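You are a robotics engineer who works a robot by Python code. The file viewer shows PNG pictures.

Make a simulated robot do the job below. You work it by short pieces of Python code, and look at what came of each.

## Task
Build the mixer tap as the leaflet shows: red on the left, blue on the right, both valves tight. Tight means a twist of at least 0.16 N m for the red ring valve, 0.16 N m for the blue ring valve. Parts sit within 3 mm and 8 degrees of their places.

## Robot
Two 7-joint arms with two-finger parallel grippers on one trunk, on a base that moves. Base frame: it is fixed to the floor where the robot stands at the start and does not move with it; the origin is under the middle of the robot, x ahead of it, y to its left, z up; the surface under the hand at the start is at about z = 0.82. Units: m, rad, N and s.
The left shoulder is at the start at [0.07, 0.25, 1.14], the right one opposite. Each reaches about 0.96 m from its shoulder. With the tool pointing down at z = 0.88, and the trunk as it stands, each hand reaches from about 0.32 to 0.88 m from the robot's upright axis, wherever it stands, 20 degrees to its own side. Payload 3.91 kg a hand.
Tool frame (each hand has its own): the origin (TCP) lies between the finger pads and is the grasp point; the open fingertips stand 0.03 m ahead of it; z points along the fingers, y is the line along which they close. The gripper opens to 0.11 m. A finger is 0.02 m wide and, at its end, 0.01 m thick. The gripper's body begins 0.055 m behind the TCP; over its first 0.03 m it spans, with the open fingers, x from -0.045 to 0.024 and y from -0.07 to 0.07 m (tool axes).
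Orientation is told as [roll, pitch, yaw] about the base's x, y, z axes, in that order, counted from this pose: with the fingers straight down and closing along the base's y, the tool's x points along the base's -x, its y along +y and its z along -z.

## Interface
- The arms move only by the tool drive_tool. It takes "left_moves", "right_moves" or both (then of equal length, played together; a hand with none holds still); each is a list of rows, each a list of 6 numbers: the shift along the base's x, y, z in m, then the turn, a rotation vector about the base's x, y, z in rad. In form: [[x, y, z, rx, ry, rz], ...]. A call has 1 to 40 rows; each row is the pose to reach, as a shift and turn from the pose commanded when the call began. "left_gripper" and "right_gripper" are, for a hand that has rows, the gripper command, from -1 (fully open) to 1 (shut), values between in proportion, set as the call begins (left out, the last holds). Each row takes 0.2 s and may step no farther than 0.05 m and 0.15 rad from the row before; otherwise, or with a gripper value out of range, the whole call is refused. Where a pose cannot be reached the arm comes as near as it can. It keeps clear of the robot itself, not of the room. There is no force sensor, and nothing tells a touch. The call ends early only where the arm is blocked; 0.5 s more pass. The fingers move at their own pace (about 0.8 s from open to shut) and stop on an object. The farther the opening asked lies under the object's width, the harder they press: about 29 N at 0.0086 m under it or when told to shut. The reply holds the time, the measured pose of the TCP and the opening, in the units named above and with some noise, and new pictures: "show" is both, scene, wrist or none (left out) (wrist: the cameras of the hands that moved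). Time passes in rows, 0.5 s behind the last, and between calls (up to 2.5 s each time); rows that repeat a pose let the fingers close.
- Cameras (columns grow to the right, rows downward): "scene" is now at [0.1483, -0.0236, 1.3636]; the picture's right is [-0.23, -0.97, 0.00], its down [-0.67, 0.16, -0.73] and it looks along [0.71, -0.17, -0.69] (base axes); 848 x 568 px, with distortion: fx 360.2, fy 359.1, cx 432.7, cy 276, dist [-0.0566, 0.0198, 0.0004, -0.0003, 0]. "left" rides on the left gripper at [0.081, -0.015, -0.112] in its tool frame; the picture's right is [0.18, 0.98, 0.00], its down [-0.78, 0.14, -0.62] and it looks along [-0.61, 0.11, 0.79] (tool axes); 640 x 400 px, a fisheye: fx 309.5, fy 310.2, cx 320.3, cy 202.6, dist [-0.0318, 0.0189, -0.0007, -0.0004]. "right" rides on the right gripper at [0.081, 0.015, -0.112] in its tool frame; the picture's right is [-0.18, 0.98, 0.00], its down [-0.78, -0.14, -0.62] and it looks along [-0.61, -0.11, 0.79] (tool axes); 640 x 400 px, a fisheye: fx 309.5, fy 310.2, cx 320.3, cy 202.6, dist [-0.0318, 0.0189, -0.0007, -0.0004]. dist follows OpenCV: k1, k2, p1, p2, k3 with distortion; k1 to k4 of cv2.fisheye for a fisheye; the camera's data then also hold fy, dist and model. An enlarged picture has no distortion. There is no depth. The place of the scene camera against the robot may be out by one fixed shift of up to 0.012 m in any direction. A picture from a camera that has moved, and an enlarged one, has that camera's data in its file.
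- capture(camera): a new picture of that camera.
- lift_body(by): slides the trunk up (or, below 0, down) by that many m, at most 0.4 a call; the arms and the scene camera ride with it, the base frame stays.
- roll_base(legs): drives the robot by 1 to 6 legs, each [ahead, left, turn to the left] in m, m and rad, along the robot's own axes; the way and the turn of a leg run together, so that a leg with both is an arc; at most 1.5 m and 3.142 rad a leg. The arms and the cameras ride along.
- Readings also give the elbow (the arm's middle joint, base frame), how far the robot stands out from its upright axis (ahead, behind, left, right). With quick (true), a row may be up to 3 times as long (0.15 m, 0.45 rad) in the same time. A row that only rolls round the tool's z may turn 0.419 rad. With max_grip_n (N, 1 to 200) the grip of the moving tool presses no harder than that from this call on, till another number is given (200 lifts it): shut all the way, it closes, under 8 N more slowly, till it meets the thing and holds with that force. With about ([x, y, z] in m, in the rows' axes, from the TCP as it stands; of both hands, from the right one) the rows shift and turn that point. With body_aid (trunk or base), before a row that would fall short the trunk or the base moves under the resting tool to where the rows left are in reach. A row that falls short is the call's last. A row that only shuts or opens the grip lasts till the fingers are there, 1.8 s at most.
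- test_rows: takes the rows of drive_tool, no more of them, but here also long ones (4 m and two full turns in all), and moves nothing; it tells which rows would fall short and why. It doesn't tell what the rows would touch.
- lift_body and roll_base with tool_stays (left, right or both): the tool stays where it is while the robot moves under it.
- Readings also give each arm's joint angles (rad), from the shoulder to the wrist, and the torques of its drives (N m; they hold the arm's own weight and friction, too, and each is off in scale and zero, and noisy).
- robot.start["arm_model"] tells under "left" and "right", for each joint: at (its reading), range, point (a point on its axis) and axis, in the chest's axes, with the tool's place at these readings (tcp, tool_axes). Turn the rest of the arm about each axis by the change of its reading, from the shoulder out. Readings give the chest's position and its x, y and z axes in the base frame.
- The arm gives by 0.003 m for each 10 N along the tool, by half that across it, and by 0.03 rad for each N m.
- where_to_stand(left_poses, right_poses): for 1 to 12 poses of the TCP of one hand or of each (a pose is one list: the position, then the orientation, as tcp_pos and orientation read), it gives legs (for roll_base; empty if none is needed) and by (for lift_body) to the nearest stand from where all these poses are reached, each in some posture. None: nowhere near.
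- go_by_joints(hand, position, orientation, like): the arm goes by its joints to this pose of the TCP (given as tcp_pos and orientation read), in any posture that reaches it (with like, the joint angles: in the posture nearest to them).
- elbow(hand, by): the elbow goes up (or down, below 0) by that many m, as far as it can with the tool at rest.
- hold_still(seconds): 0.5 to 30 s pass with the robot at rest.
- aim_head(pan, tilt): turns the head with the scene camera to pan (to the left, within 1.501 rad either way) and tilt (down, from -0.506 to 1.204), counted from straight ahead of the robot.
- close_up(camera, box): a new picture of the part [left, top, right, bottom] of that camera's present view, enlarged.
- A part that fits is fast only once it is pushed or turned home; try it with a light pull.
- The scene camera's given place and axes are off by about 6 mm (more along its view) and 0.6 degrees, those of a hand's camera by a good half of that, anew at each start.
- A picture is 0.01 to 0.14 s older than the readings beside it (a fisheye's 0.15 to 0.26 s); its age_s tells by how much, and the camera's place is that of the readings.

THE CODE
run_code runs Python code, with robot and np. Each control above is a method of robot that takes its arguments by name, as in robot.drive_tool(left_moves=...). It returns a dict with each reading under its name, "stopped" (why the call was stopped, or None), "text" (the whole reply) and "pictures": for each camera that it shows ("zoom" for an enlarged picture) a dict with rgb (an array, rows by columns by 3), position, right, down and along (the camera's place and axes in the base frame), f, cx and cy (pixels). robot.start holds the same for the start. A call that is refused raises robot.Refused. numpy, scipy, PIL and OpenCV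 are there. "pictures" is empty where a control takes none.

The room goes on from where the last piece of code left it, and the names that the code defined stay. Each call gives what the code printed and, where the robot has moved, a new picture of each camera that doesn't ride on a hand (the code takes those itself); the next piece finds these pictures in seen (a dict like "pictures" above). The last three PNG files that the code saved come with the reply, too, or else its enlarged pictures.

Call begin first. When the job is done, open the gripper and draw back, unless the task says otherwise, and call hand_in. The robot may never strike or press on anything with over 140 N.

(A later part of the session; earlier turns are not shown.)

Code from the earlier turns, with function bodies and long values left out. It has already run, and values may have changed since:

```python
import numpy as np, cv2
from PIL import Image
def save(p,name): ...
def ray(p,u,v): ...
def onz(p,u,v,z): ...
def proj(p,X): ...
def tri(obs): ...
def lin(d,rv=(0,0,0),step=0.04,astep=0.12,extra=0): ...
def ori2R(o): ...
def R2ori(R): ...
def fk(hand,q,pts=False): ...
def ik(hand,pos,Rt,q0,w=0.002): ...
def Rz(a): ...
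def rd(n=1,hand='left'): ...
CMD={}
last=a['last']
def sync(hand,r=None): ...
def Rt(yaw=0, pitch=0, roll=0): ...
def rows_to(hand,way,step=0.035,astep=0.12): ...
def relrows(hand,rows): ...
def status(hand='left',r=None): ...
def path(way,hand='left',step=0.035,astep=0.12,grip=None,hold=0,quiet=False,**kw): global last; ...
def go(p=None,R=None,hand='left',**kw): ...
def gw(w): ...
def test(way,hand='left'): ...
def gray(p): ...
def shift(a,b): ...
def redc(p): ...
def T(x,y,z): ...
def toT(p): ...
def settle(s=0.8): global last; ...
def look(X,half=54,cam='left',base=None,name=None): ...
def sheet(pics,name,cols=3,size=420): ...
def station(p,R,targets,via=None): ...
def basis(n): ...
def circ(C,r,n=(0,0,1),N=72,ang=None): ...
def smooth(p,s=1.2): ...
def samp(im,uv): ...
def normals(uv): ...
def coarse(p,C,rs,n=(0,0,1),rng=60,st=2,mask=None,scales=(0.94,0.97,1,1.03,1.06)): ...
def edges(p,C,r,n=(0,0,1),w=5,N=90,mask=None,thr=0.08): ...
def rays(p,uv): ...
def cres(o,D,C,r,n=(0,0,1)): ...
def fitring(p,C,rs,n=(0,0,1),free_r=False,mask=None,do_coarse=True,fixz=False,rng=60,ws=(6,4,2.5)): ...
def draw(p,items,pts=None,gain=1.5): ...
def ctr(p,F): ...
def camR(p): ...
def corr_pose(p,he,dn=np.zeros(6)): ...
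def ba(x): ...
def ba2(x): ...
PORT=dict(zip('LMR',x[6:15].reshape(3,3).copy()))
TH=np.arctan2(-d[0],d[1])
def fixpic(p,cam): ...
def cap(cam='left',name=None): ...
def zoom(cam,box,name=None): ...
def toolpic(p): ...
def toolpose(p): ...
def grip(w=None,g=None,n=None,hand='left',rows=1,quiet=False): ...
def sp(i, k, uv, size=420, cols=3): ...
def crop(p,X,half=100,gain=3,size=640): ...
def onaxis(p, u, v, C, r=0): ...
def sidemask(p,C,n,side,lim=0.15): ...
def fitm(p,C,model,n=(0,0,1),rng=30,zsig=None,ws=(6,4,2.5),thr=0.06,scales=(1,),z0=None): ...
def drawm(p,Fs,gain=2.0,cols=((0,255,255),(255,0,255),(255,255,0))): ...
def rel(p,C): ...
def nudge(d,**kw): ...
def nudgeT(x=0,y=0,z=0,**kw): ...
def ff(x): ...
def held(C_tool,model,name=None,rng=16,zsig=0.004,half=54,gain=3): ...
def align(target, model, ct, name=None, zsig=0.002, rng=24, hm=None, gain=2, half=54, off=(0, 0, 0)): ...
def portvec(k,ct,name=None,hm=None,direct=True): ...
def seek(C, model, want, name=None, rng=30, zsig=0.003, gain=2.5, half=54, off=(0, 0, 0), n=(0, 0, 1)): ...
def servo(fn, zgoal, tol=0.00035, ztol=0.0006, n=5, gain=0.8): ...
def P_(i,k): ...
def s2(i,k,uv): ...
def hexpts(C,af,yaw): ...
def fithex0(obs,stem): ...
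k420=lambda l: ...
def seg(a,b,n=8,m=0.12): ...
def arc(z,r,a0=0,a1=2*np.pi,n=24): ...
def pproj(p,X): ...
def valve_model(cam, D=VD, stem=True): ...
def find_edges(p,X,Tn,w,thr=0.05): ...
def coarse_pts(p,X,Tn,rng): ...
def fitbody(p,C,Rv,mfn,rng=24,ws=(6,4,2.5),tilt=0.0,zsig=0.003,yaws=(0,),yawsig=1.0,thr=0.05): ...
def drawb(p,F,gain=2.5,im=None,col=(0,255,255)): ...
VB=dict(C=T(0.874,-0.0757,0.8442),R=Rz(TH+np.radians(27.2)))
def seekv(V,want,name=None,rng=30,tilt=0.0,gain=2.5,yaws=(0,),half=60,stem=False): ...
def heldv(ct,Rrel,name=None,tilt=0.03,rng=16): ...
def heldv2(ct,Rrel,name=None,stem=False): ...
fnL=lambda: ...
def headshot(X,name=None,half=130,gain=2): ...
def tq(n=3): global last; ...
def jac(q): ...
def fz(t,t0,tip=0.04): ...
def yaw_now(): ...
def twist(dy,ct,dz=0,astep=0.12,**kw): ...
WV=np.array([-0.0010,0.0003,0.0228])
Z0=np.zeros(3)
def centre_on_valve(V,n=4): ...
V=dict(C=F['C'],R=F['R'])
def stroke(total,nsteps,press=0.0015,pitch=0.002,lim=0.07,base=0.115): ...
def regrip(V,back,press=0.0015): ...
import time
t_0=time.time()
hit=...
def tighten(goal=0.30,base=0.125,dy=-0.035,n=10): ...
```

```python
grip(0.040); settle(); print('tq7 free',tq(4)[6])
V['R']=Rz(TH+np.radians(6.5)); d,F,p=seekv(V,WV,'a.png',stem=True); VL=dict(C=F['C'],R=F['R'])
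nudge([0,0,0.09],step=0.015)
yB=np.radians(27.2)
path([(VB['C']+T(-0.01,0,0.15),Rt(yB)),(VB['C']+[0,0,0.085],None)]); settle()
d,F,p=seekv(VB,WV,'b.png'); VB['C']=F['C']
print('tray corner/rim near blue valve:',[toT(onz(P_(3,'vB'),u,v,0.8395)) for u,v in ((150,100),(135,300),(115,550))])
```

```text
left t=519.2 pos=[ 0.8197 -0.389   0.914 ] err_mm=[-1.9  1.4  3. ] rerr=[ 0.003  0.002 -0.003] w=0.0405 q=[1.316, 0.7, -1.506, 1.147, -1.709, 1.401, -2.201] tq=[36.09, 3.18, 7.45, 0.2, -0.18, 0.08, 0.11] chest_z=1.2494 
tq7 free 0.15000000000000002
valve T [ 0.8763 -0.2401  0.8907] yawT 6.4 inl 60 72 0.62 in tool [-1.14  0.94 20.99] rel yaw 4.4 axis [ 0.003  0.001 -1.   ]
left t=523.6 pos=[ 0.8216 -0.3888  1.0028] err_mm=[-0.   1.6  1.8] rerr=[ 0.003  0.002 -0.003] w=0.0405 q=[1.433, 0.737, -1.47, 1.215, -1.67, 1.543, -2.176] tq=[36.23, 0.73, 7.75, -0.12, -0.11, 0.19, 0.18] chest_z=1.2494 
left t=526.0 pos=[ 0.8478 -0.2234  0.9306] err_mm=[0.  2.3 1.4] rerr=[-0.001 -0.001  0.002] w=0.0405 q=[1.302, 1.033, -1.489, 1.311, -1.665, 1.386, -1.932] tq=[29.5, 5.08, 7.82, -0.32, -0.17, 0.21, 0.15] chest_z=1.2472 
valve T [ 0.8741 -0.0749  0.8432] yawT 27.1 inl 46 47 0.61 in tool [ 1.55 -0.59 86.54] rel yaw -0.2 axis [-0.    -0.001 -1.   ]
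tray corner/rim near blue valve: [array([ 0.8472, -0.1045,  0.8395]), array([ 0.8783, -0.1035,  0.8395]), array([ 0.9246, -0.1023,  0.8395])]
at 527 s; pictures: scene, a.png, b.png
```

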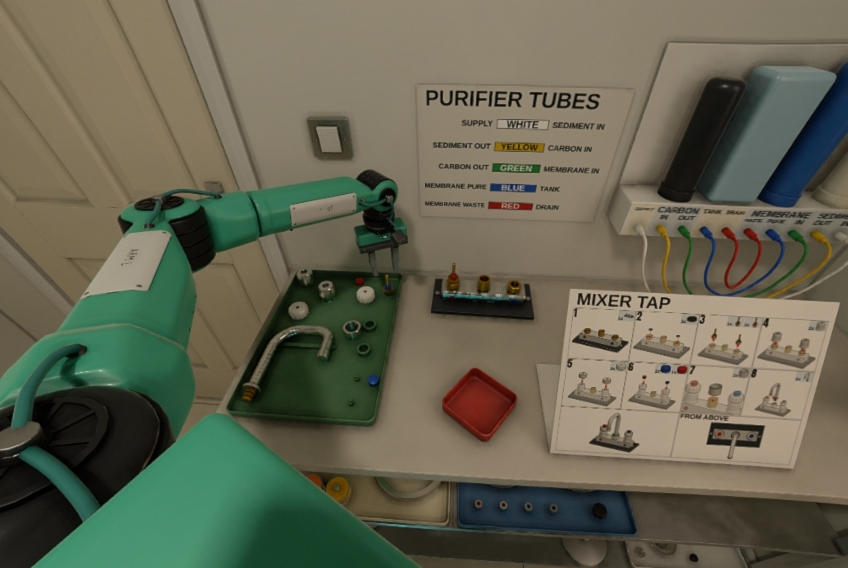

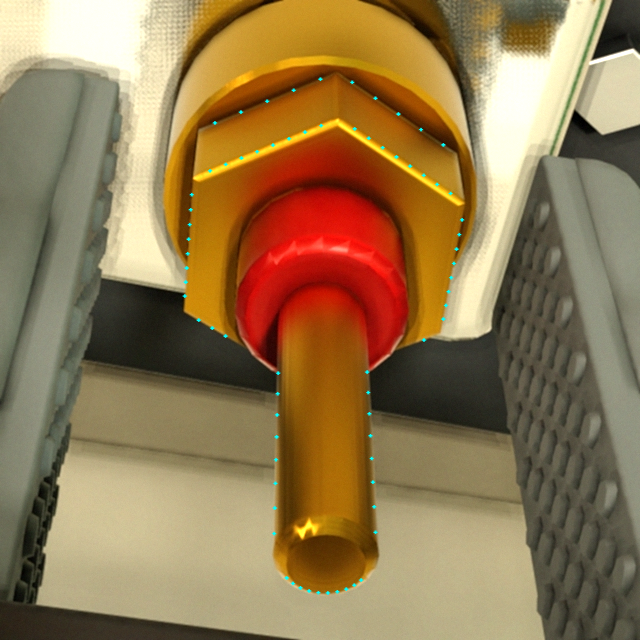

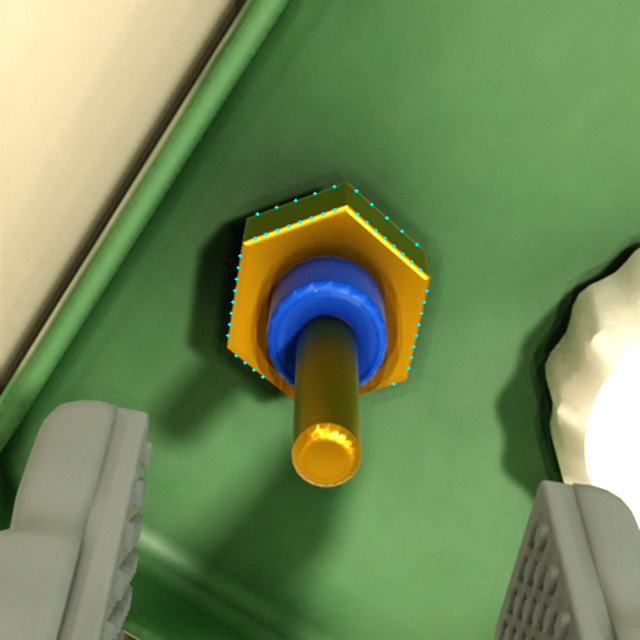

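```python
yB=np.radians(87.2)
go(VB['C']+[0,0,0.10]); go(None,Rt(yB),astep=0.25); go(VB['C']+[0,0,0.07]); settle()
d,F,p=seekv(VB,WV); VB['C']=F['C']
nudge(d+[0,0,0.014],step=0.012); settle()
d,F,p=seekv(VB,WV); VB['C']=F['C']
nudge(d*[.6,.6,1],step=0.008); settle()
d=servo(lambda:seekv(VB,WV)[0],0,tol=0.0007,ztol=0.0008,gain=0.5)
d,F0,p=seekv(VB,WV,'a.png')
```

```text
left t=527.4 pos=[ 0.8478 -0.2214  0.945 ] err_mm=[-0.2  3.5  1.8] rerr=[-0.003 -0.002  0.002] w=0.0405 q=[1.321, 1.044, -1.48, 1.323, -1.663, 1.412, -1.932] tq=[28.45, 3.88, 7.75, -0.47, -0.09, 0.18, 0.12] chest_z=1.2472 
left t=529.1 pos=[ 0.8486 -0.2224  0.9434] err_mm=[0.6 2.5 0.2] rerr=[-0.004 -0.002 -0.001] w=0.0405 q=[1.304, 1.038, -1.464, 1.321, -1.672, 1.412, -0.883] tq=[28.32, 5.49, 7.86, 0.09, -0.24, 0.06, 0.14] chest_z=1.2508 
left t=529.8 pos=[ 0.849  -0.2225  0.9146] err_mm=[1.  2.4 1.4] rerr=[-0.003 -0.    -0.001] w=0.0405 q=[1.262, 1.019, -1.471, 1.288, -1.681, 1.365, -0.895] tq=[28.46, 6.32, 7.55, 0.21, -0.28, 0.02, 0.18] chest_z=1.2508 
valve T [ 0.8722 -0.0755  0.8417] yawT 27.3 inl 44 47 0.56 in tool [ 0.93  2.15 71.94] rel yaw 0.1 axis [ 0.001  0.003 -1.   ]
left t=532.2 pos=[ 0.8452 -0.2247  0.8779] err_mm=[-0.6  1.7 -0.1] rerr=[-0.003 -0.    -0.001] w=0.0405 q=[1.211, 0.995, -1.48, 1.255, -1.693, 1.306, -0.901] tq=[29.74, 7.12, 7.46, 0.38, -0.23, 0.14, 0.19] chest_z=1.2508 
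valve T [ 0.8722 -0.0756  0.8447] yawT 27.1 inl 47 47 0.34 in tool [-0.1   0.44 34.53] rel yaw 0.1 axis [ 0.002  0.001 -1.   ]
left t=533.8 pos=[ 0.8447 -0.2258  0.8697] err_mm=[-0.9  1.1  3.4] rerr=[-0.003 -0.    -0.001] w=0.0405 q=[1.197, 0.986, -1.482, 1.244, -1.696, 1.29, -0.901] tq=[28.75, 7.64, 7.38, 0.43, -0.24, 0.06, 0.2] chest_z=1.2508 
valve T [ 0.8725 -0.0757  0.8439] yawT 27.1 inl 47 47 0.36 in tool [-1.71 -0.49 24.56] rel yaw -0.0 axis [ 0.  0. -1.]
valve T [ 0.8726 -0.0749  0.8448] yawT 27.2 inl 46 47 0.37 in tool [-0.59  0.29 23.68] rel yaw 0.0 axis [ 0.001 -0.001 -1.   ]
valve T [ 0.8726 -0.0749  0.8447] yawT 27.1 inl 46 47 0.38 in tool [-0.59  0.25 23.65] rel yaw -0.0 axis [ 0.001 -0.    -1.   ]
valve T [ 0.8733 -0.0744  0.8454] yawT 27.1 inl 46 47 0.37 in tool [-1.06 -0.07 21.8 ] rel yaw -0.1 axis [ 0.001  0.001 -1.   ]
valve T [ 0.8724 -0.0739  0.8443] yawT 27.2 inl 46 47 0.34 in tool [-1.12  0.07 22.52] rel yaw 0.0 axis [-0.  0. -1.]
left t=539.8 pos=[ 0.846  -0.2249  0.8673] err_mm=[-0.2  2.1  2.3] rerr=[-0.002  0.    -0.   ] w=0.0405 q=[1.194, 0.984, -1.482, 1.239, -1.696, 1.286, -0.904] tq=[29.02, 7.09, 7.39, 0.07, -0.13, 0.1, 0.15] chest_z=1.2508 
valve T [ 0.8724 -0.0739  0.8443] yawT 27.1 inl 46 47 0.37 in tool [-1.13  0.07 22.53] rel yaw -0.0 axis [-0.  0. -1.]
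at 540 s; pictures: scene, a.png
```

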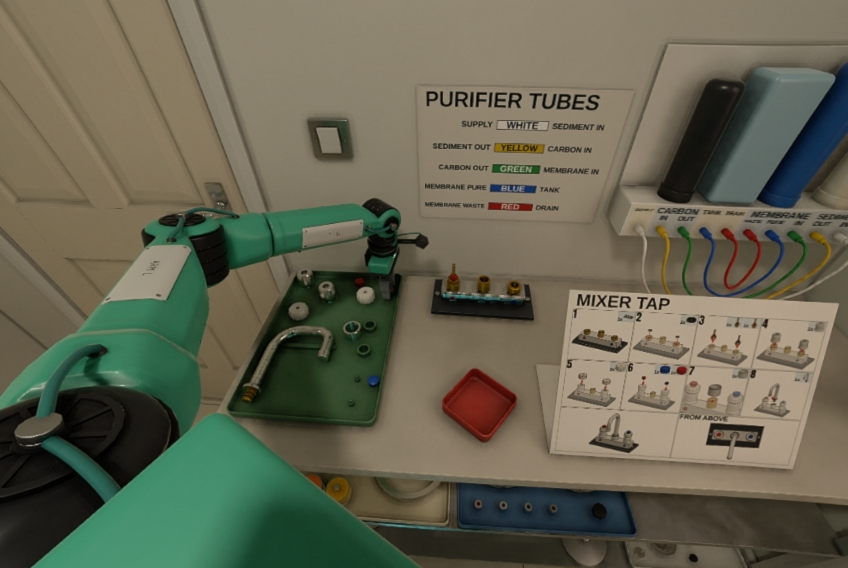

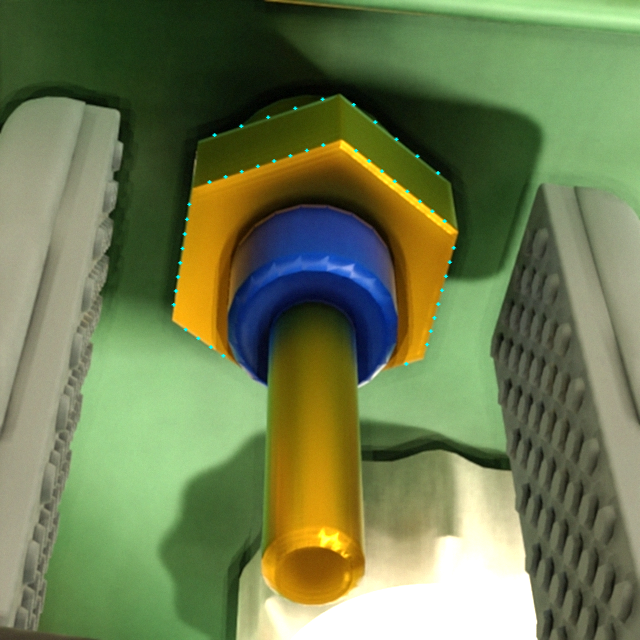

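```python
grip(g=1,n=12); settle(1.2); grip(g=1,n=28); settle()
G=heldv2(F0['ct'],F0['Rrel'],'a.png')
nudge([0,0,0.03],step=0.008)
path([(T(0.86,-0.075,0.97),None),(T(0.80,-0.15,1.0),Rt(0.7)),(T(0.80,-0.36,1.0),Rt(0)),(PORT['R']+[0,0,0.11],None),(PORT['R']+[0,0,0.075],None)]); settle()
G1=heldv2(G['ct'],G['Rrel'],'b.png')
d=portvec('R',G['ct']+[0,0,0.0217],'c.png')
```

```text
left t=540.8 pos=[ 0.8455 -0.2251  0.867 ] err_mm=[-0.7  1.9  2. ] rerr=[-0.002  0.006 -0.   ] w=0.0289 q=[1.194, 0.983, -1.482, 1.237, -1.693, 1.29, -0.906] tq=[29.28, 7.12, 7.21, 0.46, -0.14, 0.1, 0.19] chest_z=1.2508 
left t=542.5 pos=[ 0.8458 -0.2255  0.8664] err_mm=[-0.4  1.5  1.4] rerr=[ 0.     0.005 -0.   ] w=0.0284 q=[1.194, 0.983, -1.482, 1.236, -1.693, 1.292, -0.906] tq=[28.89, 6.21, 7.17, -0.05, -0.14, 0.03, 0.19] chest_z=1.2508 
   [-1.41  0.24 22.17] 37 47 0.63 [-0.  0. -1.]
   [-1.37  0.2  22.15] 37 47 0.73 [-0.  0. -1.]
   [-1.33  0.25 22.  ] 34 47 0.53 [-0.  0. -1.]
left t=544.5 pos=[ 0.8455 -0.2254  0.8966] err_mm=[-0.7  1.6  1.6] rerr=[-0.002  0.006 -0.   ] w=0.0283 q=[1.234, 1.007, -1.468, 1.278, -1.688, 1.344, -0.894] tq=[29.52, 5.83, 7.91, -0.12, -0.12, 0.19, 0.15] chest_z=1.2508 
left t=549.7 pos=[ 0.7959 -0.5358  0.9586] err_mm=[-0.2  0.2  1.8] rerr=[ 0.005 -0.004  0.002] w=0.0283 q=[1.414, 0.367, -1.51, 0.857, -1.689, 1.477, -2.196] tq=[41.03, 0.52, 6.2, 0.27, -0.26, 0.05, 0.19] chest_z=1.2459 
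   [-2.11  0.35 23.39] 37 47 0.61 [-0.  0. -1.]
   [-2.17  0.35 23.51] 37 46 0.65 [-0.  0. -1.]
   [-2.05  0.35 23.32] 36 47 0.59 [-0.  0. -1.]
viaM [ -2.16  -1.42 -31.18] (176) direct [ -2.03  -1.29 -31.22] (122/150)
at 551 s; pictures: scene, a.png, b.png, c.png
```

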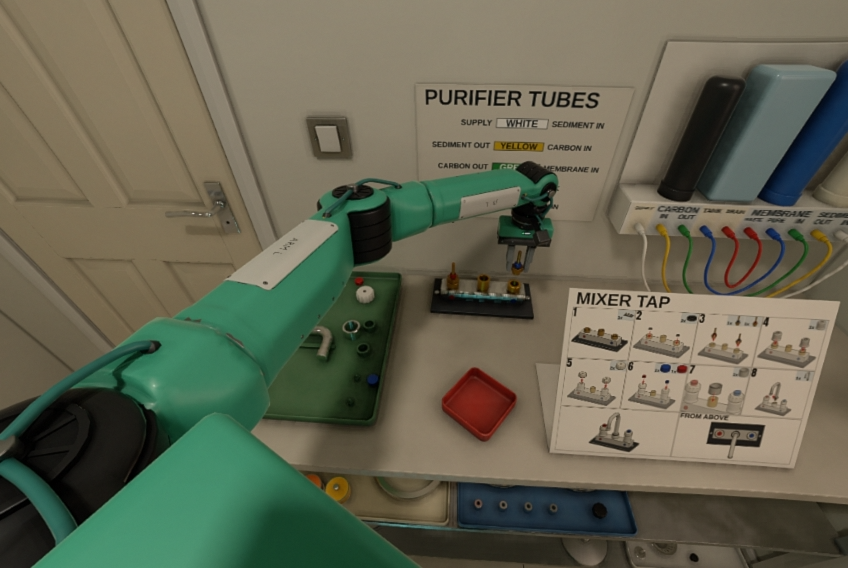

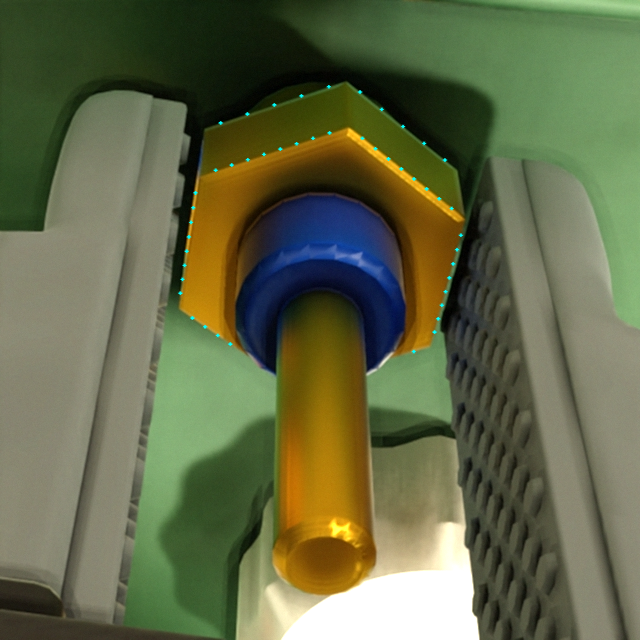

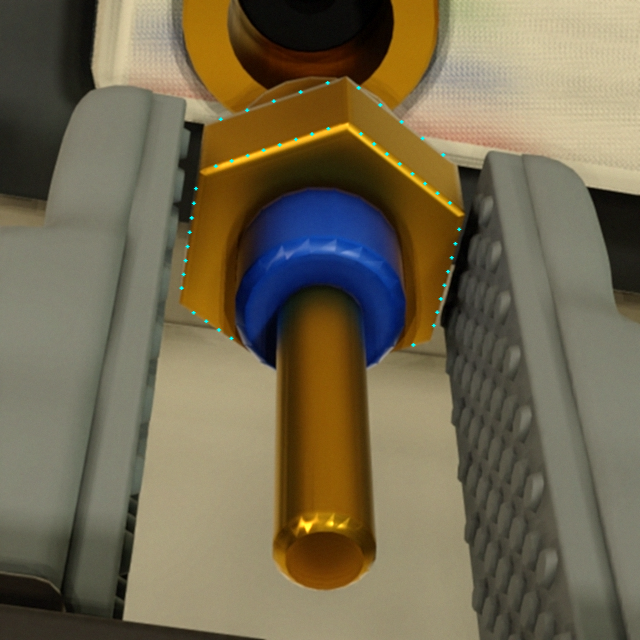

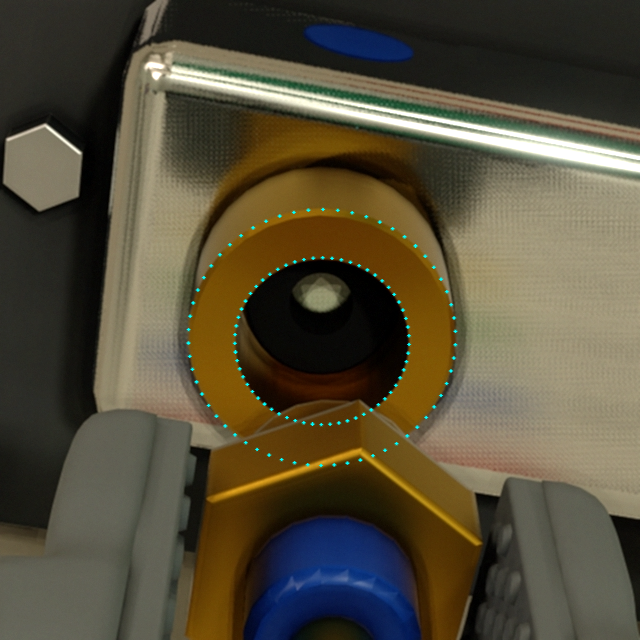

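```python
CV=np.array([-0.0013,0.00028,0.0222]); CVb=CV+[0,0,0.0217]
fnR=lambda:portvec('R',CVb,direct=False)
d=servo(fnR,0.005,n=2,gain=0.6,tol=0.0008,ztol=0.0015)
d=servo(fnR,0.0012,n=10,gain=0.5,tol=0.0004)
t0=tq(); t=t0
if np.linalg.norm(d[:2])<0.0005:
    for i in range(9):
        f=fz(t,t0); lat=d*[.4,.4,0] if d[2]<0.002 else T(f[0],f[1],0)*0.00012
        nudge(lat+[0,0,-0.0013],quiet=True); t=tq(2); d=fnR(); print('   cmd z',round(CMD['left'][0][2],4),'F',fz(t,t0))
        if fz(t,t0)[2]>3.5: break
c=headshot(PORT['R']+[0,0,0.01],'a.png',90)
```

```text
viaM [ -2.04  -1.44 -31.19] (176)
viaM [-0.13 -0.42 -3.54] (177)
left t=552.5 pos=[ 0.7927 -0.5362  0.9302] err_mm=[-1.1  0.9 -0.4] rerr=[ 0.005 -0.004  0.002] w=0.0283 q=[1.379, 0.354, -1.518, 0.836, -1.7, 1.438, -2.203] tq=[41.91, 0.22, 6.18, 0.09, -0.19, 0.15, 0.15] chest_z=1.2459 
viaM [-0.12 -0.41 -3.56] (177)
viaM [ 0.07 -1.16 -1.43] (175)
viaM [ 0.2   0.11 -2.34] (174)
viaM [ 0.21  0.1  -2.41] (175)
viaM [ 0.67  0.53 -1.46] (173)
viaM [ 0.78  0.87 -0.99] (172)
viaM [ 0.89 -0.01 -0.59] (172)
viaM [ 0.24 -0.8  -1.55] (175)
viaM [ 0.13  0.77 -1.36] (173)
viaM [ 0.2  -0.09 -1.96] (174)
viaM [-0.91  0.   -1.69] (175)
left t=564.9 pos=[ 0.7954 -0.5366  0.9287] err_mm=[-0.   0.8  2.1] rerr=[ 0.005 -0.004  0.002] w=0.0283 q=[1.377, 0.351, -1.52, 0.826, -1.7, 1.435, -2.208] tq=[41.73, 0.51, 6.04, 0.28, -0.16, 0.12, 0.16] chest_z=1.2459
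at 566 s; pictures: scene, a.png
```

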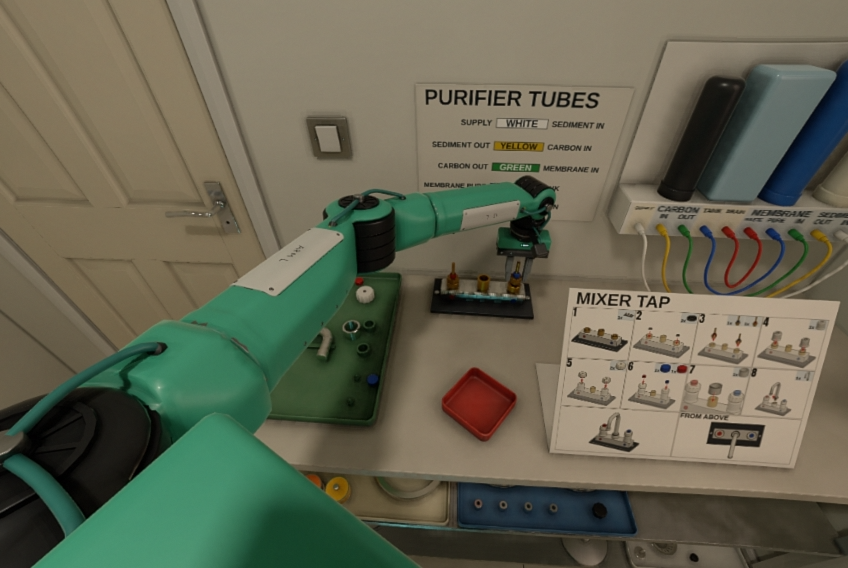

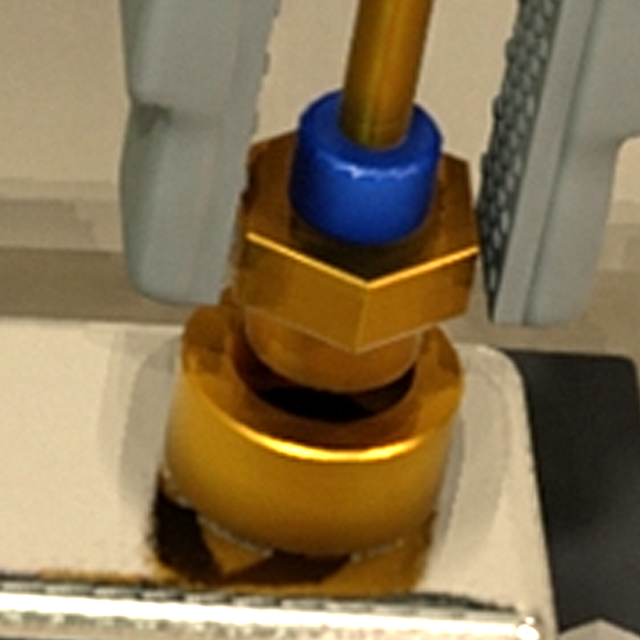

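```python
def insert(fn,depth_in=0.0015,fmax=3.5,n=16,dz=0.001,tip=0.04,goal=None,verbose=True):
    t0=tq(); t=t0; d=fn()
    for i in range(n):
        f=fz(t,t0,tip); inside=d[2]>depth_in
        if inside and f[2]>fmax: break
        if goal is not None and d[2]>=goal: break
        lat=T(f[0],f[1],0)*0.0001+d*[.15,.15,0] if inside else d*[.5,.5,0]
        down=dz if (inside or f[2]<2.0) and (inside or np.linalg.norm(d[:2])<0.0012) else 0
        nudge(lat+[0,0,-down],quiet=True); t=tq(2); d=fn()
        if verbose: print('   cmd z',round(CMD['left'][0][2],4),'F',fz(t,t0,tip))
    return d,t,t0
d,t,t0=insert(fnR,dz=0.0012)
c=headshot(PORT['R']+[0,0,0.01],'a.png',90)
```

```text
viaM [-0.93  0.01 -1.7 ] (174)
viaM [ 0.18  0.25 -0.22] (172)
   cmd z 0.9254 F [0.  0.  0.1]
viaM [-0.36 -0.06  1.46] (172)
   cmd z 0.9242 F [-0.1 -0.1 -0. ]
viaM [-0.38 -0.04  2.73] (172)
   cmd z 0.923 F [0.2 0.3 0.3]
viaM [-0.6   0.03  3.95] (171)
   cmd z 0.9218 F [0.5 0.4 0.3]
viaM [-0.58  0.03  3.92] (172)
   cmd z 0.9206 F [0.5 0.4 0.1]
viaM [-0.6  -0.62  5.66] (175)
   cmd z 0.9194 F [ 0.8 -0.7  0.5]
viaM [-0.61 -0.65  5.66] (174)
   cmd z 0.9182 F [ 0.7 -0.8  0.3]
viaM [-1.01 -0.4   7.08] (173)
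   cmd z 0.917 F [ 0.8 -0.1  2.9]
viaM [-1.03 -0.4   7.09] (173)
   cmd z 0.9158 F [2.7 0.6 6.3]
at 581 s; pictures: scene, a.png
```

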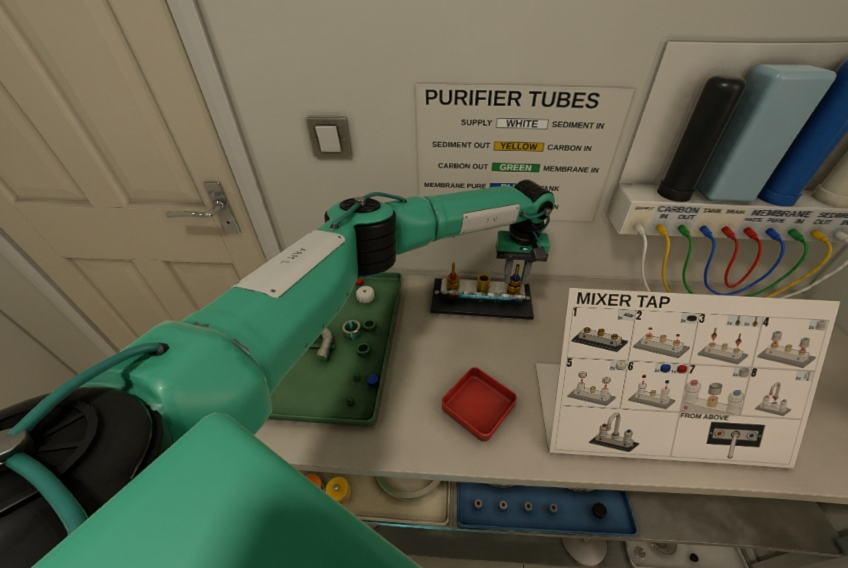

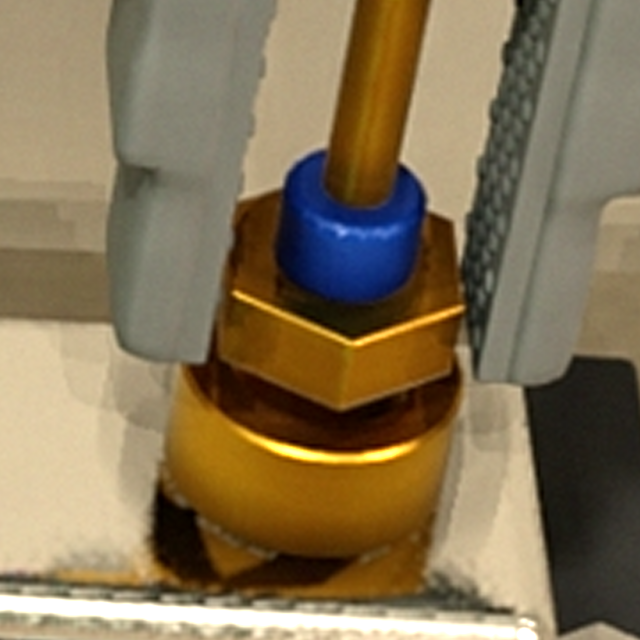

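```python
nudge([0,0,0.0005],quiet=True); twist(-0.6,Z0,quiet=True); t=tq(2); print(t[6],fz(t,t0)); d=fnR()
nudge([0,0,0.0007],quiet=True)
V=dict(C=PORT['R']+[0,0,0.0145],R=Rz(TH-0.6))
for k in range(3):
    regrip(V,np.radians(120))
    if k==0: zoom('scene',[440,160,660,330],'a.png')
    hit=stroke(-np.radians(120),8,pitch=0.0015)
    if hit: break
c=headshot(PORT['R']+[0,0,0.01],'b.png',90)
```

```text
0.14 [4.  2.  4.9]
viaM [-0.94  0.09  7.16] (178)
valve T [ 0.8758 -0.3901  0.8974] yawT -34.5 inl 62 73 0.57 in tool [-1.43 -0.69 23.17] rel yaw 0.0 axis [-0.002  0.003 -1.   ]
valve T [ 0.8758 -0.3902  0.8975] yawT -34.4 inl 63 73 0.55 in tool [-1.36 -0.64 23.21] rel yaw 0.1 axis [-0.002  0.003 -1.   ]
valve T [ 0.8769 -0.3896  0.8975] yawT -34.4 inl 60 73 0.44 in tool [-1.41  0.33 23.13] rel yaw 0.0 axis [-0.002  0.003 -1.   ]
left t=590.8 pos=[ 0.7949 -0.5367  0.9208] err_mm=[-0.8  0.6  2.7] rerr=[ 0.     0.001 -0.002] w=0.0424 q=[1.354, 0.342, -1.487, 0.806, -1.726, 1.435, -0.728] tq=[41.03, 0.97, 5.98, 0.42, -0.14, 0.11, 0.16] chest_z=1.2459 
  w 0.0285 yaw -0.6 tq7 [0.13, 0.13, 0.14, 0.12, 0.12, 0.1, 0.1, 0.16] F [-0.4  3.4  6. ]
valve T [ 0.8762 -0.3904  0.8968] yawT -34.4 inl 58 73 0.46 in tool [-0.96  0.56 22.37] rel yaw 0.1 axis [ 0.003  0.003 -1.   ]
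left t=607.8 pos=[ 0.7954 -0.5365  0.9193] err_mm=[-0.3  0.8  1.7] rerr=[-0.002  0.004 -0.004] w=0.0424 q=[1.356, 0.344, -1.497, 0.806, -1.714, 1.426, -0.731] tq=[41.15, -0.29, 5.83, 0.17, -0.17, 0.11, 0.13] chest_z=1.246 
  w 0.0284 yaw -0.6 tq7 [0.1, 0.08, 0.13, 0.11, 0.11, 0.1, 0.12, 0.1] F [2.1 2.2 3.7]
valve T [ 0.8765 -0.3902  0.8962] yawT -34.2 inl 64 72 0.52 in tool [-1.45 -0.96 22.63] rel yaw 0.4 axis [-0.001  0.004 -1.   ]
valve T [ 0.8774 -0.3899  0.8963] yawT -34.1 inl 60 73 0.53 in tool [-0.4  -0.05 22.61] rel yaw 0.5 axis [-0.002  0.003 -1.   ]
left t=625.1 pos=[ 0.7943 -0.5359  0.9185] err_mm=[-2.2  1.3  1.3] rerr=[ 0.002  0.004 -0.004] w=0.0425 q=[1.36, 0.346, -1.508, 0.81, -1.709, 1.426, -0.73] tq=[41.1, 0.6, 5.75, 0.24, -0.19, 0.09, 0.14] chest_z=1.2474 
  w 0.0285 yaw -0.6 tq7 [0.11, 0.14, 0.14, 0.15, 0.09, 0.17, 0.13, 0.13] F [ 1.1 -0.6  7.6]
at 637 s; pictures: scene, a.png, b.png
```

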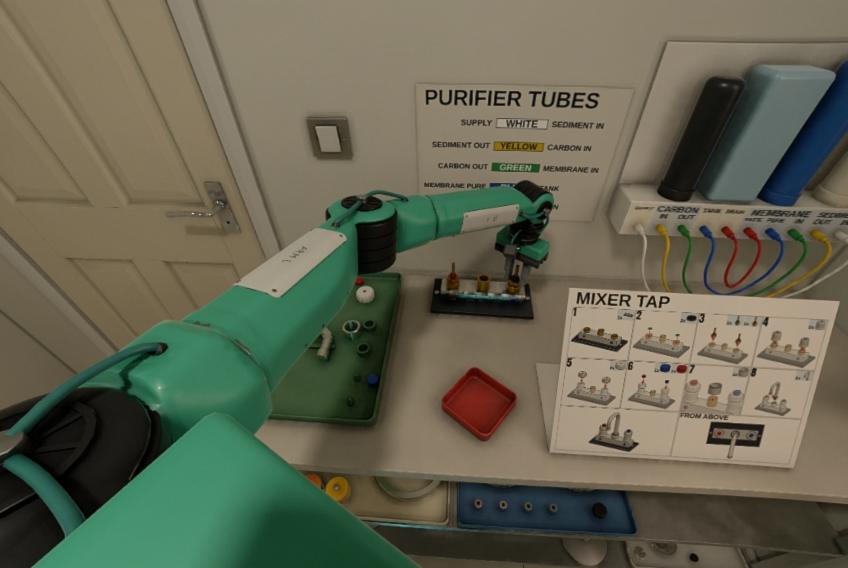

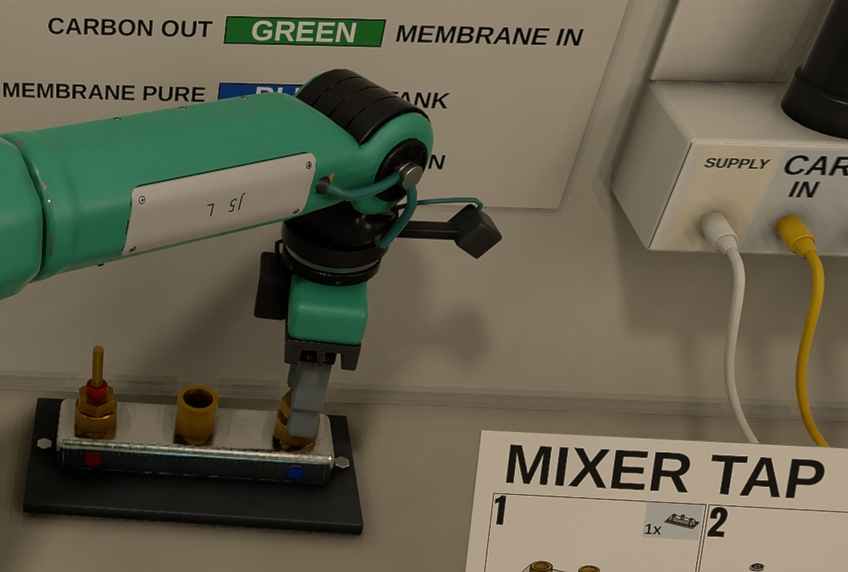

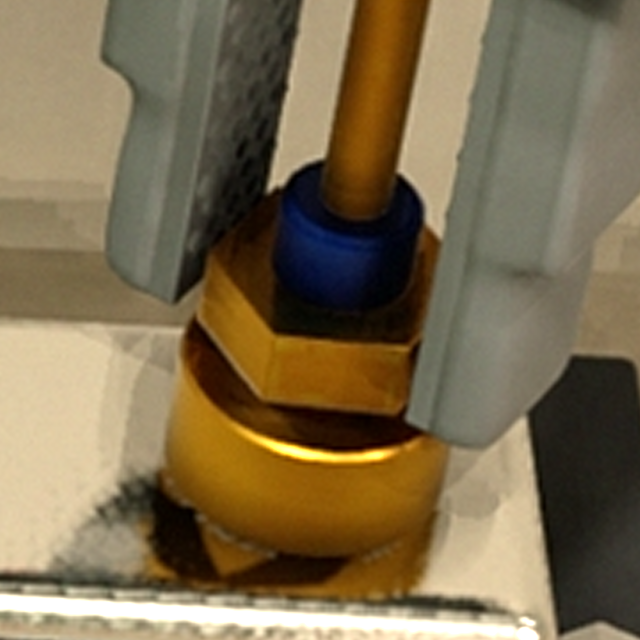

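```python
for k in range(11):
    regrip(V,np.radians(120))
    hit=stroke(-np.radians(120),8 if k<6 else 16,pitch=0.0015,press=0.0015 if k<6 else 0.001)
    if hit: break
print(k,hit)
c=headshot(PORT['R']+[0,0,0.01],'b.png',90); status()
```

```text
valve T [ 0.8766 -0.39    0.895 ] yawT -33.9 inl 62 73 0.6 in tool [-1.21  0.64 22.37] rel yaw 0.7 axis [-0.002  0.003 -1.   ]
left t=641.5 pos=[ 0.797  -0.5365  0.9177] err_mm=[0.5 0.7 1. ] rerr=[ 0.002 -0.    -0.005] w=0.0426 q=[1.361, 0.34, -1.517, 0.801, -1.703, 1.422, -0.733] tq=[41.23, 0.31, 5.78, 0.29, -0.18, 0.08, 0.13] chest_z=1.2471 
  w 0.0285 yaw -0.6 tq7 [0.14, 0.11, 0.12, 0.13, 0.12, 0.11, 0.13, 0.17] F [-3.1  2.9  5.1]
valve T [ 0.8762 -0.3899  0.8944] yawT -33.5 inl 66 72 0.53 in tool [-0.5   0.17 21.3 ] rel yaw 0.9 axis [-0.002 -0.002 -1.   ]
valve T [ 0.8769 -0.3894  0.8952] yawT -33.6 inl 65 73 0.64 in tool [-0.64  1.15 22.06] rel yaw 0.9 axis [ 0.    -0.001 -1.   ]
valve T [ 0.8775 -0.3904  0.8945] yawT -33.7 inl 65 72 0.58 in tool [-1.09  0.16 23.12] rel yaw 0.8 axis [-0.001 -0.002 -1.   ]
left t=660.5 pos=[ 0.7952 -0.5368  0.9189] err_mm=[-0.8  0.8  1.5] rerr=[ 0.002 -0.003  0.   ] w=0.0421 q=[1.346, 0.34, -1.484, 0.806, -1.737, 1.428, -0.728] tq=[40.89, -0.22, 5.76, 0.41, -0.2, 0.08, 0.15] chest_z=1.2496 
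  w 0.0283 yaw -0.6 tq7 [0.09, 0.1, 0.12, 0.16, 0.12, 0.11, 0.12, 0.12] F [-0.5  1.   3.9]
valve T [ 0.877  -0.3904  0.8944] yawT -33.6 inl 62 73 0.58 in tool [-1.58 -0.03 20.68] rel yaw 0.7 axis [-0.002  0.005 -1.   ]
valve T [ 0.8766 -0.3897  0.8945] yawT -33.4 inl 65 72 0.77 in tool [-0.62 -0.15 23.51] rel yaw 0.8 axis [ 0.     0.001 -1.   ]
left t=677.9 pos=[ 0.795  -0.5358  0.9196] err_mm=[-1.2  1.5  0.5] rerr=[0.003 0.003 0.002] w=0.0424 q=[1.351, 0.34, -1.496, 0.803, -1.721, 1.426, -0.726] tq=[40.75, -0.18, 5.8, 0.33, -0.17, 0.1, 0.16] chest_z=1.2493 
  w 0.0283 yaw -0.6 tq7 [0.13, 0.15, 0.13, 0.12, 0.06, 0.13, 0.12, 0.1] F [ 3.6 -2.7  3.7]
valve T [ 0.8765 -0.3902  0.8944] yawT -33.5 inl 59 72 0.45 in tool [-1.34  0.31 24.24] rel yaw 1.1 axis [-0.004 -0.002 -1.   ]
valve T [ 0.8765 -0.3908  0.8937] yawT -33.7 inl 62 72 0.55 in tool [-0.64  0.1  23.32] rel yaw 1.0 axis [-0.003 -0.001 -1.   ]
left t=697.0 pos=[ 0.7956 -0.5358  0.9181] err_mm=[-0.7  1.3  0.3] rerr=[ 0.004 -0.002 -0.004] w=0.0422 q=[1.353, 0.342, -1.508, 0.806, -1.717, 1.419, -0.73] tq=[41.32, 0.08, 5.92, 0.39, -0.18, 0.1, 0.16] chest_z=1.2498 
  w 0.0283 yaw -0.6 tq7 [0.1, 0.13, 0.13, 0.14, 0.13, 0.16, 0.11, 0.12] F [2.7 0.7 3.6]
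valve T [ 0.878  -0.3895  0.894 ] yawT -33.7 inl 62 72 0.52 in tool [-0.94 -0.94 22.25] rel yaw 0.9 axis [ 0.004  0.002 -1.   ]
valve T [ 0.8763 -0.3896  0.8939] yawT -33.2 inl 61 72 0.57 in tool [-1.3   0.12 23.27] rel yaw 1.2 axis [ 0.002  0.002 -1.   ]
left t=715.3 pos=[ 0.7955 -0.5362  0.9168] err_mm=[-1.4  1.1 -0.8] rerr=[-0.005  0.006 -0.003] w=0.0423 q=[1.353, 0.344, -1.494, 0.806, -1.719, 1.426, -0.731] tq=[40.89, 0.67, 6.03, 0.5, -0.16, 0.11, 0.13] chest_z=1.2443 
  w 0.0285 yaw -0.6 tq7 [0.14, 0.11, 0.13, 0.08, 0.11, 0.11, 0.1, 0.11] F [-2.   0.7  3.7]
valve T [ 0.8761 -0.3902  0.8939] yawT -33.3 inl 60 72 0.51 in tool [-0.36  0.36 23.31] rel yaw 1.0 axis [-0.005 -0.001 -1.   ]
left t=731.7 pos=[ 0.7956 -0.5356  0.9173] err_mm=[-1.3  1.7  0.2] rerr=[ 0.005 -0.     0.001] w=0.0425 q=[1.358, 0.342, -1.508, 0.806, -1.716, 1.426, -0.723] tq=[41.3, 0.57, 5.87, 0.37, -0.18, 0.09, 0.13] chest_z=1.2464 
  w 0.0282 yaw -0.6 tq7 [0.14, 0.1, 0.1, 0.12, 0.1, 0.13, 0.14, 0.15] F [-2.7  0.3  5.1]
valve T [ 0.8766 -0.39    0.8917] yawT -33.4 inl 61 73 0.62 in tool [-0.67  0.42 22.42] rel yaw 0.9 axis [-0.001  0.003 -1.   ]
left t=748.0 pos=[ 0.7961 -0.5363  0.9154] err_mm=[-0.8  1.  -1.2] rerr=[0.001 0.002 0.   ] w=0.0424 q=[1.358, 0.342, -1.513, 0.803, -1.707, 1.419, -0.728] tq=[41.31, 0.67, 5.98, 0.19, -0.18, 0.12, 0.16] chest_z=1.2451 
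  w 0.0285 yaw -0.6 tq7 [0.12, 0.12, 0.14, 0.15, 0.14, 0.16, 0.05, 0.12, 0.08, 0.13, 0.08, 0.09, 0.13, 0.15, 0.15, 0.14] F [ 0.7 -2.2 -0. ]
valve T [ 0.878  -0.3897  0.8926] yawT -33.1 inl 60 73 0.58 in tool [-0.01  1.26 23.89] rel yaw 1.6 axis [-0.004  0.005 -1.   ]
valve T [ 0.8781 -0.3897  0.8928] yawT -33.0 inl 61 73 0.59 in tool [ 0.01  1.27 23.83] rel yaw 1.7 axis [-0.004  0.005 -1.   ]
valve T [ 0.8761 -0.3893  0.8922] yawT -33.0 inl 61 72 0.56 in tool [-1.42  0.41 22.74] rel yaw 1.6 axis [-0.003  0.005 -1.   ]
left t=774.3 pos=[ 0.7964 -0.536   0.9152] err_mm=[ 0.8  2.1 -0.2] rerr=[ 0.005  0.003 -0.004] w=0.0422 q=[1.36, 0.337, -1.518, 0.794, -1.7, 1.421, -0.737] tq=[41.11, 0.69, 5.85, 0.18, -0.16, 0.11, 0.14] chest_z=1.2463 
  w 0.0283 yaw -0.6 tq7 [0.18, 0.15, 0.15, 0.14, 0.16, 0.12, 0.19, 0.17, 0.12, 0.11, 0.19, 0.12, 0.13, 0.11, 0.09, 0.1] F [-0.7  2.6  0.7]
valve T [ 0.8759 -0.3896  0.8914] yawT -33.1 inl 57 72 0.4 in tool [-0.51  0.05 23.9 ] rel yaw 1.5 axis [-0.005  0.002 -1.   ]
valve T [ 0.8773 -0.3903  0.8921] yawT -32.9 inl 57 72 0.46 in tool [-0.95 -0.03 23.71] rel yaw 1.6 axis [-0.005  0.002 -1.   ]
valve T [ 0.8773 -0.3903  0.8922] yawT -33.0 inl 56 72 0.46 in tool [-1.16 -0.06 23.57] rel yaw 1.5 axis [-0.005  0.002 -1.   ]
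left t=800.3 pos=[ 0.7947 -0.5364  0.916 ] err_mm=[-1.2  2.1  1.7] rerr=[ 0.005  0.001 -0.004] w=0.0425 q=[1.363, 0.34, -1.525, 0.803, -1.7, 1.417, -0.73] tq=[41.02, 0.08, 5.94, 0.09, -0.17, 0.11, 0.14] chest_z=1.2453 
  w 0.0284 yaw 0.316 tq7 [0.15, 0.13, 0.13, 0.1, 0.19, 0.13, 0.06, 0.09, 0.01] F [-0.1  2.8  3.6]
8 True
left t=813.5 pos=[ 0.7946 -0.5363  0.9157] err_mm=[-1.3  2.2  2.7] rerr=[ 0.003 -0.001  0.007] w=0.0284 q=[1.372, 0.337, -1.552, 0.796, -1.676, 1.407, -1.901] tq=[39.0, -2.41, 5.56, 0.68, 0.16, -0.39, 0.02] chest_z=1.2451
at 814 s; pictures: scene, b.png
```

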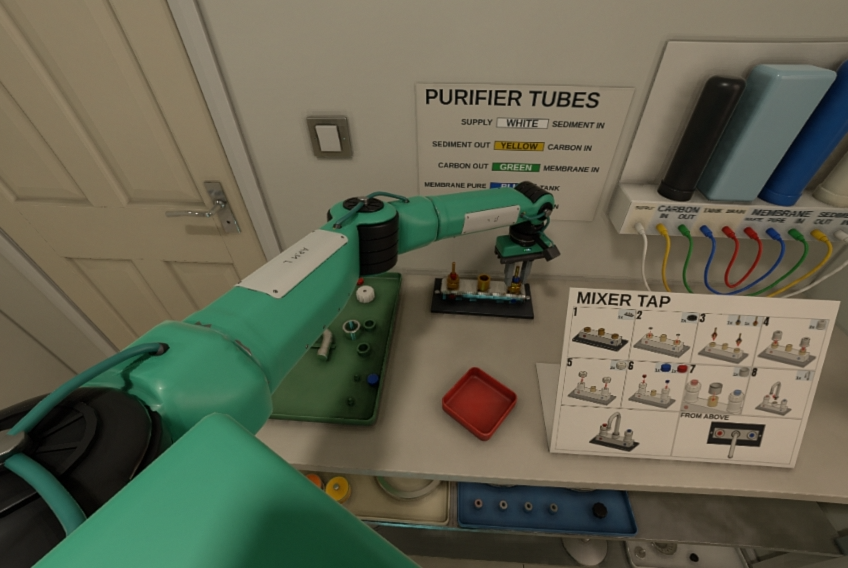

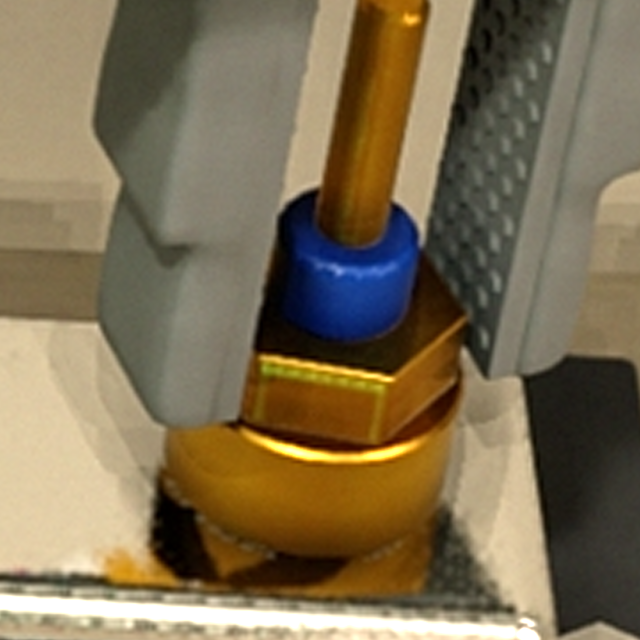

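```python
nudge([0,0,0.0005],quiet=True)
tw=tighten(n=14)
grip(0.040); settle(); print('tq7 free',tq(4)[6])
V['R']=Rz(TH+yaw_now()+0.06); d,F,p=seekv(V,WV,'a.png',stem=True,yaws=(-0.05,0,0.05)); VRr=dict(C=F['C'],R=F['R'])
```

```text
yaw cmd 18.1 valve 20.8 (34) twist 0.115 w 0.0284
yaw cmd 16.1 valve 18.7 (29) twist 0.133 w 0.0284
yaw cmd 14.1 valve 17.3 (34) twist 0.143 w 0.0284
yaw cmd 12.1 valve 14.5 (30) twist 0.185 w 0.0284
yaw cmd 10.1 valve 13.6 (34) twist 0.215 w 0.0284
yaw cmd 8.1 valve 12.0 (33) twist 0.240 w 0.0284
yaw cmd 6.1 valve 10.4 (33) twist 0.270 w 0.0284
yaw cmd 4.1 valve 9.9 (36) twist 0.255 w 0.0281
yaw cmd 2.1 valve 9.9 (38) twist 0.205 w 0.028
yaw cmd 0.1 valve 9.9 (39) twist 0.188 w 0.0277
yaw cmd -1.9 valve 9.9 (36) twist 0.075 w 0.0278
yaw cmd -3.9 valve 10.1 (39) twist 0.095 w 0.0273
yaw cmd -5.9 valve 9.9 (40) twist 0.070 w 0.0271
yaw cmd -7.9 valve 10.0 (28) twist -0.008 w 0.0268
left t=850.0 pos=[ 0.7941 -0.5379  0.9123] err_mm=[-1.8  0.6 -1.2] rerr=[-0.    -0.001 -0.006] w=0.0407 q=[1.374, 0.342, -1.56, 0.806, -1.669, 1.4, -2.395] tq=[41.18, 0.71, 6.04, 0.25, -0.15, 0.06, 0.18] chest_z=1.2461 
tq7 free 0.14250000000000002
valve T [ 0.878  -0.39    0.8917] yawT -1.7 inl 39 73 0.64 in tool [-1.1   1.52 22.46] rel yaw 8.5 axis [ 0.001 -0.002 -1.   ]
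at 853 s; pictures: scene, a.png
```

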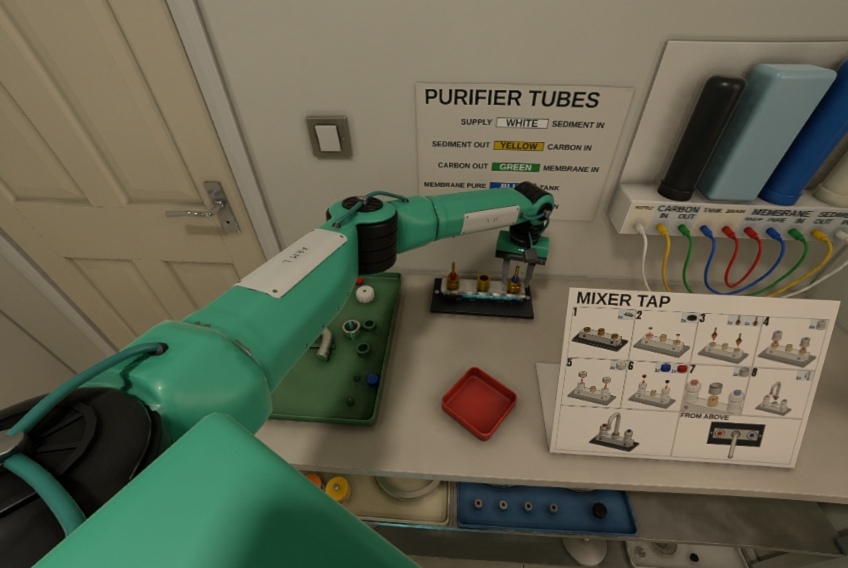

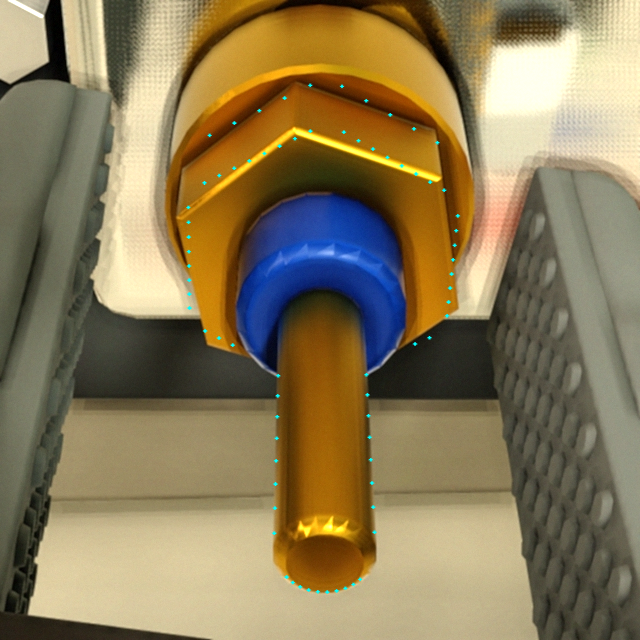

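```python
V['R']=Rz(TH+np.radians(9.9))
twist(np.radians(39.9)-yaw_now(),Z0,astep=0.3,quiet=True); settle()
centre_on_valve(V); b0=tq(4)[6]; print('free',b0)
grip(g=1,n=28); settle()
def tighten2(goal=0.30,base=0.125,dy=-0.02,n=10):
    for i in range(n):
        t=tq(4); b=cap(); t_,R=toolpose(b)
        p=look(V['C']+[0,0,0.012],half=60,base=b)
        F=fitbody(p,t_+R@WV,V['R'],lambda c:valve_model(c,stem=False),rng=14,yaws=(0,-0.04))
        print(f"yaw cmd {np.degrees(yaw_now()):.1f} valve {np.degrees(F['yaw']):.1f} ({F['inl']}) twist {base-t[6]:.3f} w {last['left_gripper_width']}")
        if base-t[6]>goal: break
        twist(dy,Z0,quiet=True)
    Image.fromarray(drawb(p,F,2)).save('a.png')
    return base-t[6]
tighten2(goal=0.29,n=9)
```

```text
valve T [ 0.878  -0.3897  0.8901] yawT 10.0 inl 53 73 0.46 in tool [-1.59  0.39 22.89] rel yaw -29.6 axis [ 0.003  0.005 -1.   ]
left t=854.6 pos=[ 0.7949 -0.5374  0.9138] err_mm=[-1.   1.1  0.3] rerr=[ 0.002  0.004 -0.008] w=0.0407 q=[1.368, 0.339, -1.543, 0.798, -1.679, 1.408, -1.534] tq=[40.77, -0.28, 5.87, -0.15, -0.19, 0.11, 0.12] chest_z=1.2461 
free 0.155
left t=857.2 pos=[ 0.7948 -0.5373  0.9138] err_mm=[-1.1  1.2  0.3] rerr=[ 0.005  0.005 -0.001] w=0.0246 q=[1.368, 0.337, -1.545, 0.794, -1.679, 1.41, -1.527] tq=[41.91, 0.07, 5.81, 0.44, -0.08, -0.15, 0.22] chest_z=1.2462 
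yaw cmd 39.9 valve 9.8 (30) twist -0.038 w 0.0246
yaw cmd 38.8 valve 9.1 (30) twist 0.267 w 0.0246
yaw cmd 37.6 valve 8.0 (31) twist 0.260 w 0.0246
yaw cmd 36.5 valve 10.9 (25) twist 0.297 w 0.0246
at 868 s; pictures: scene, a.png
```

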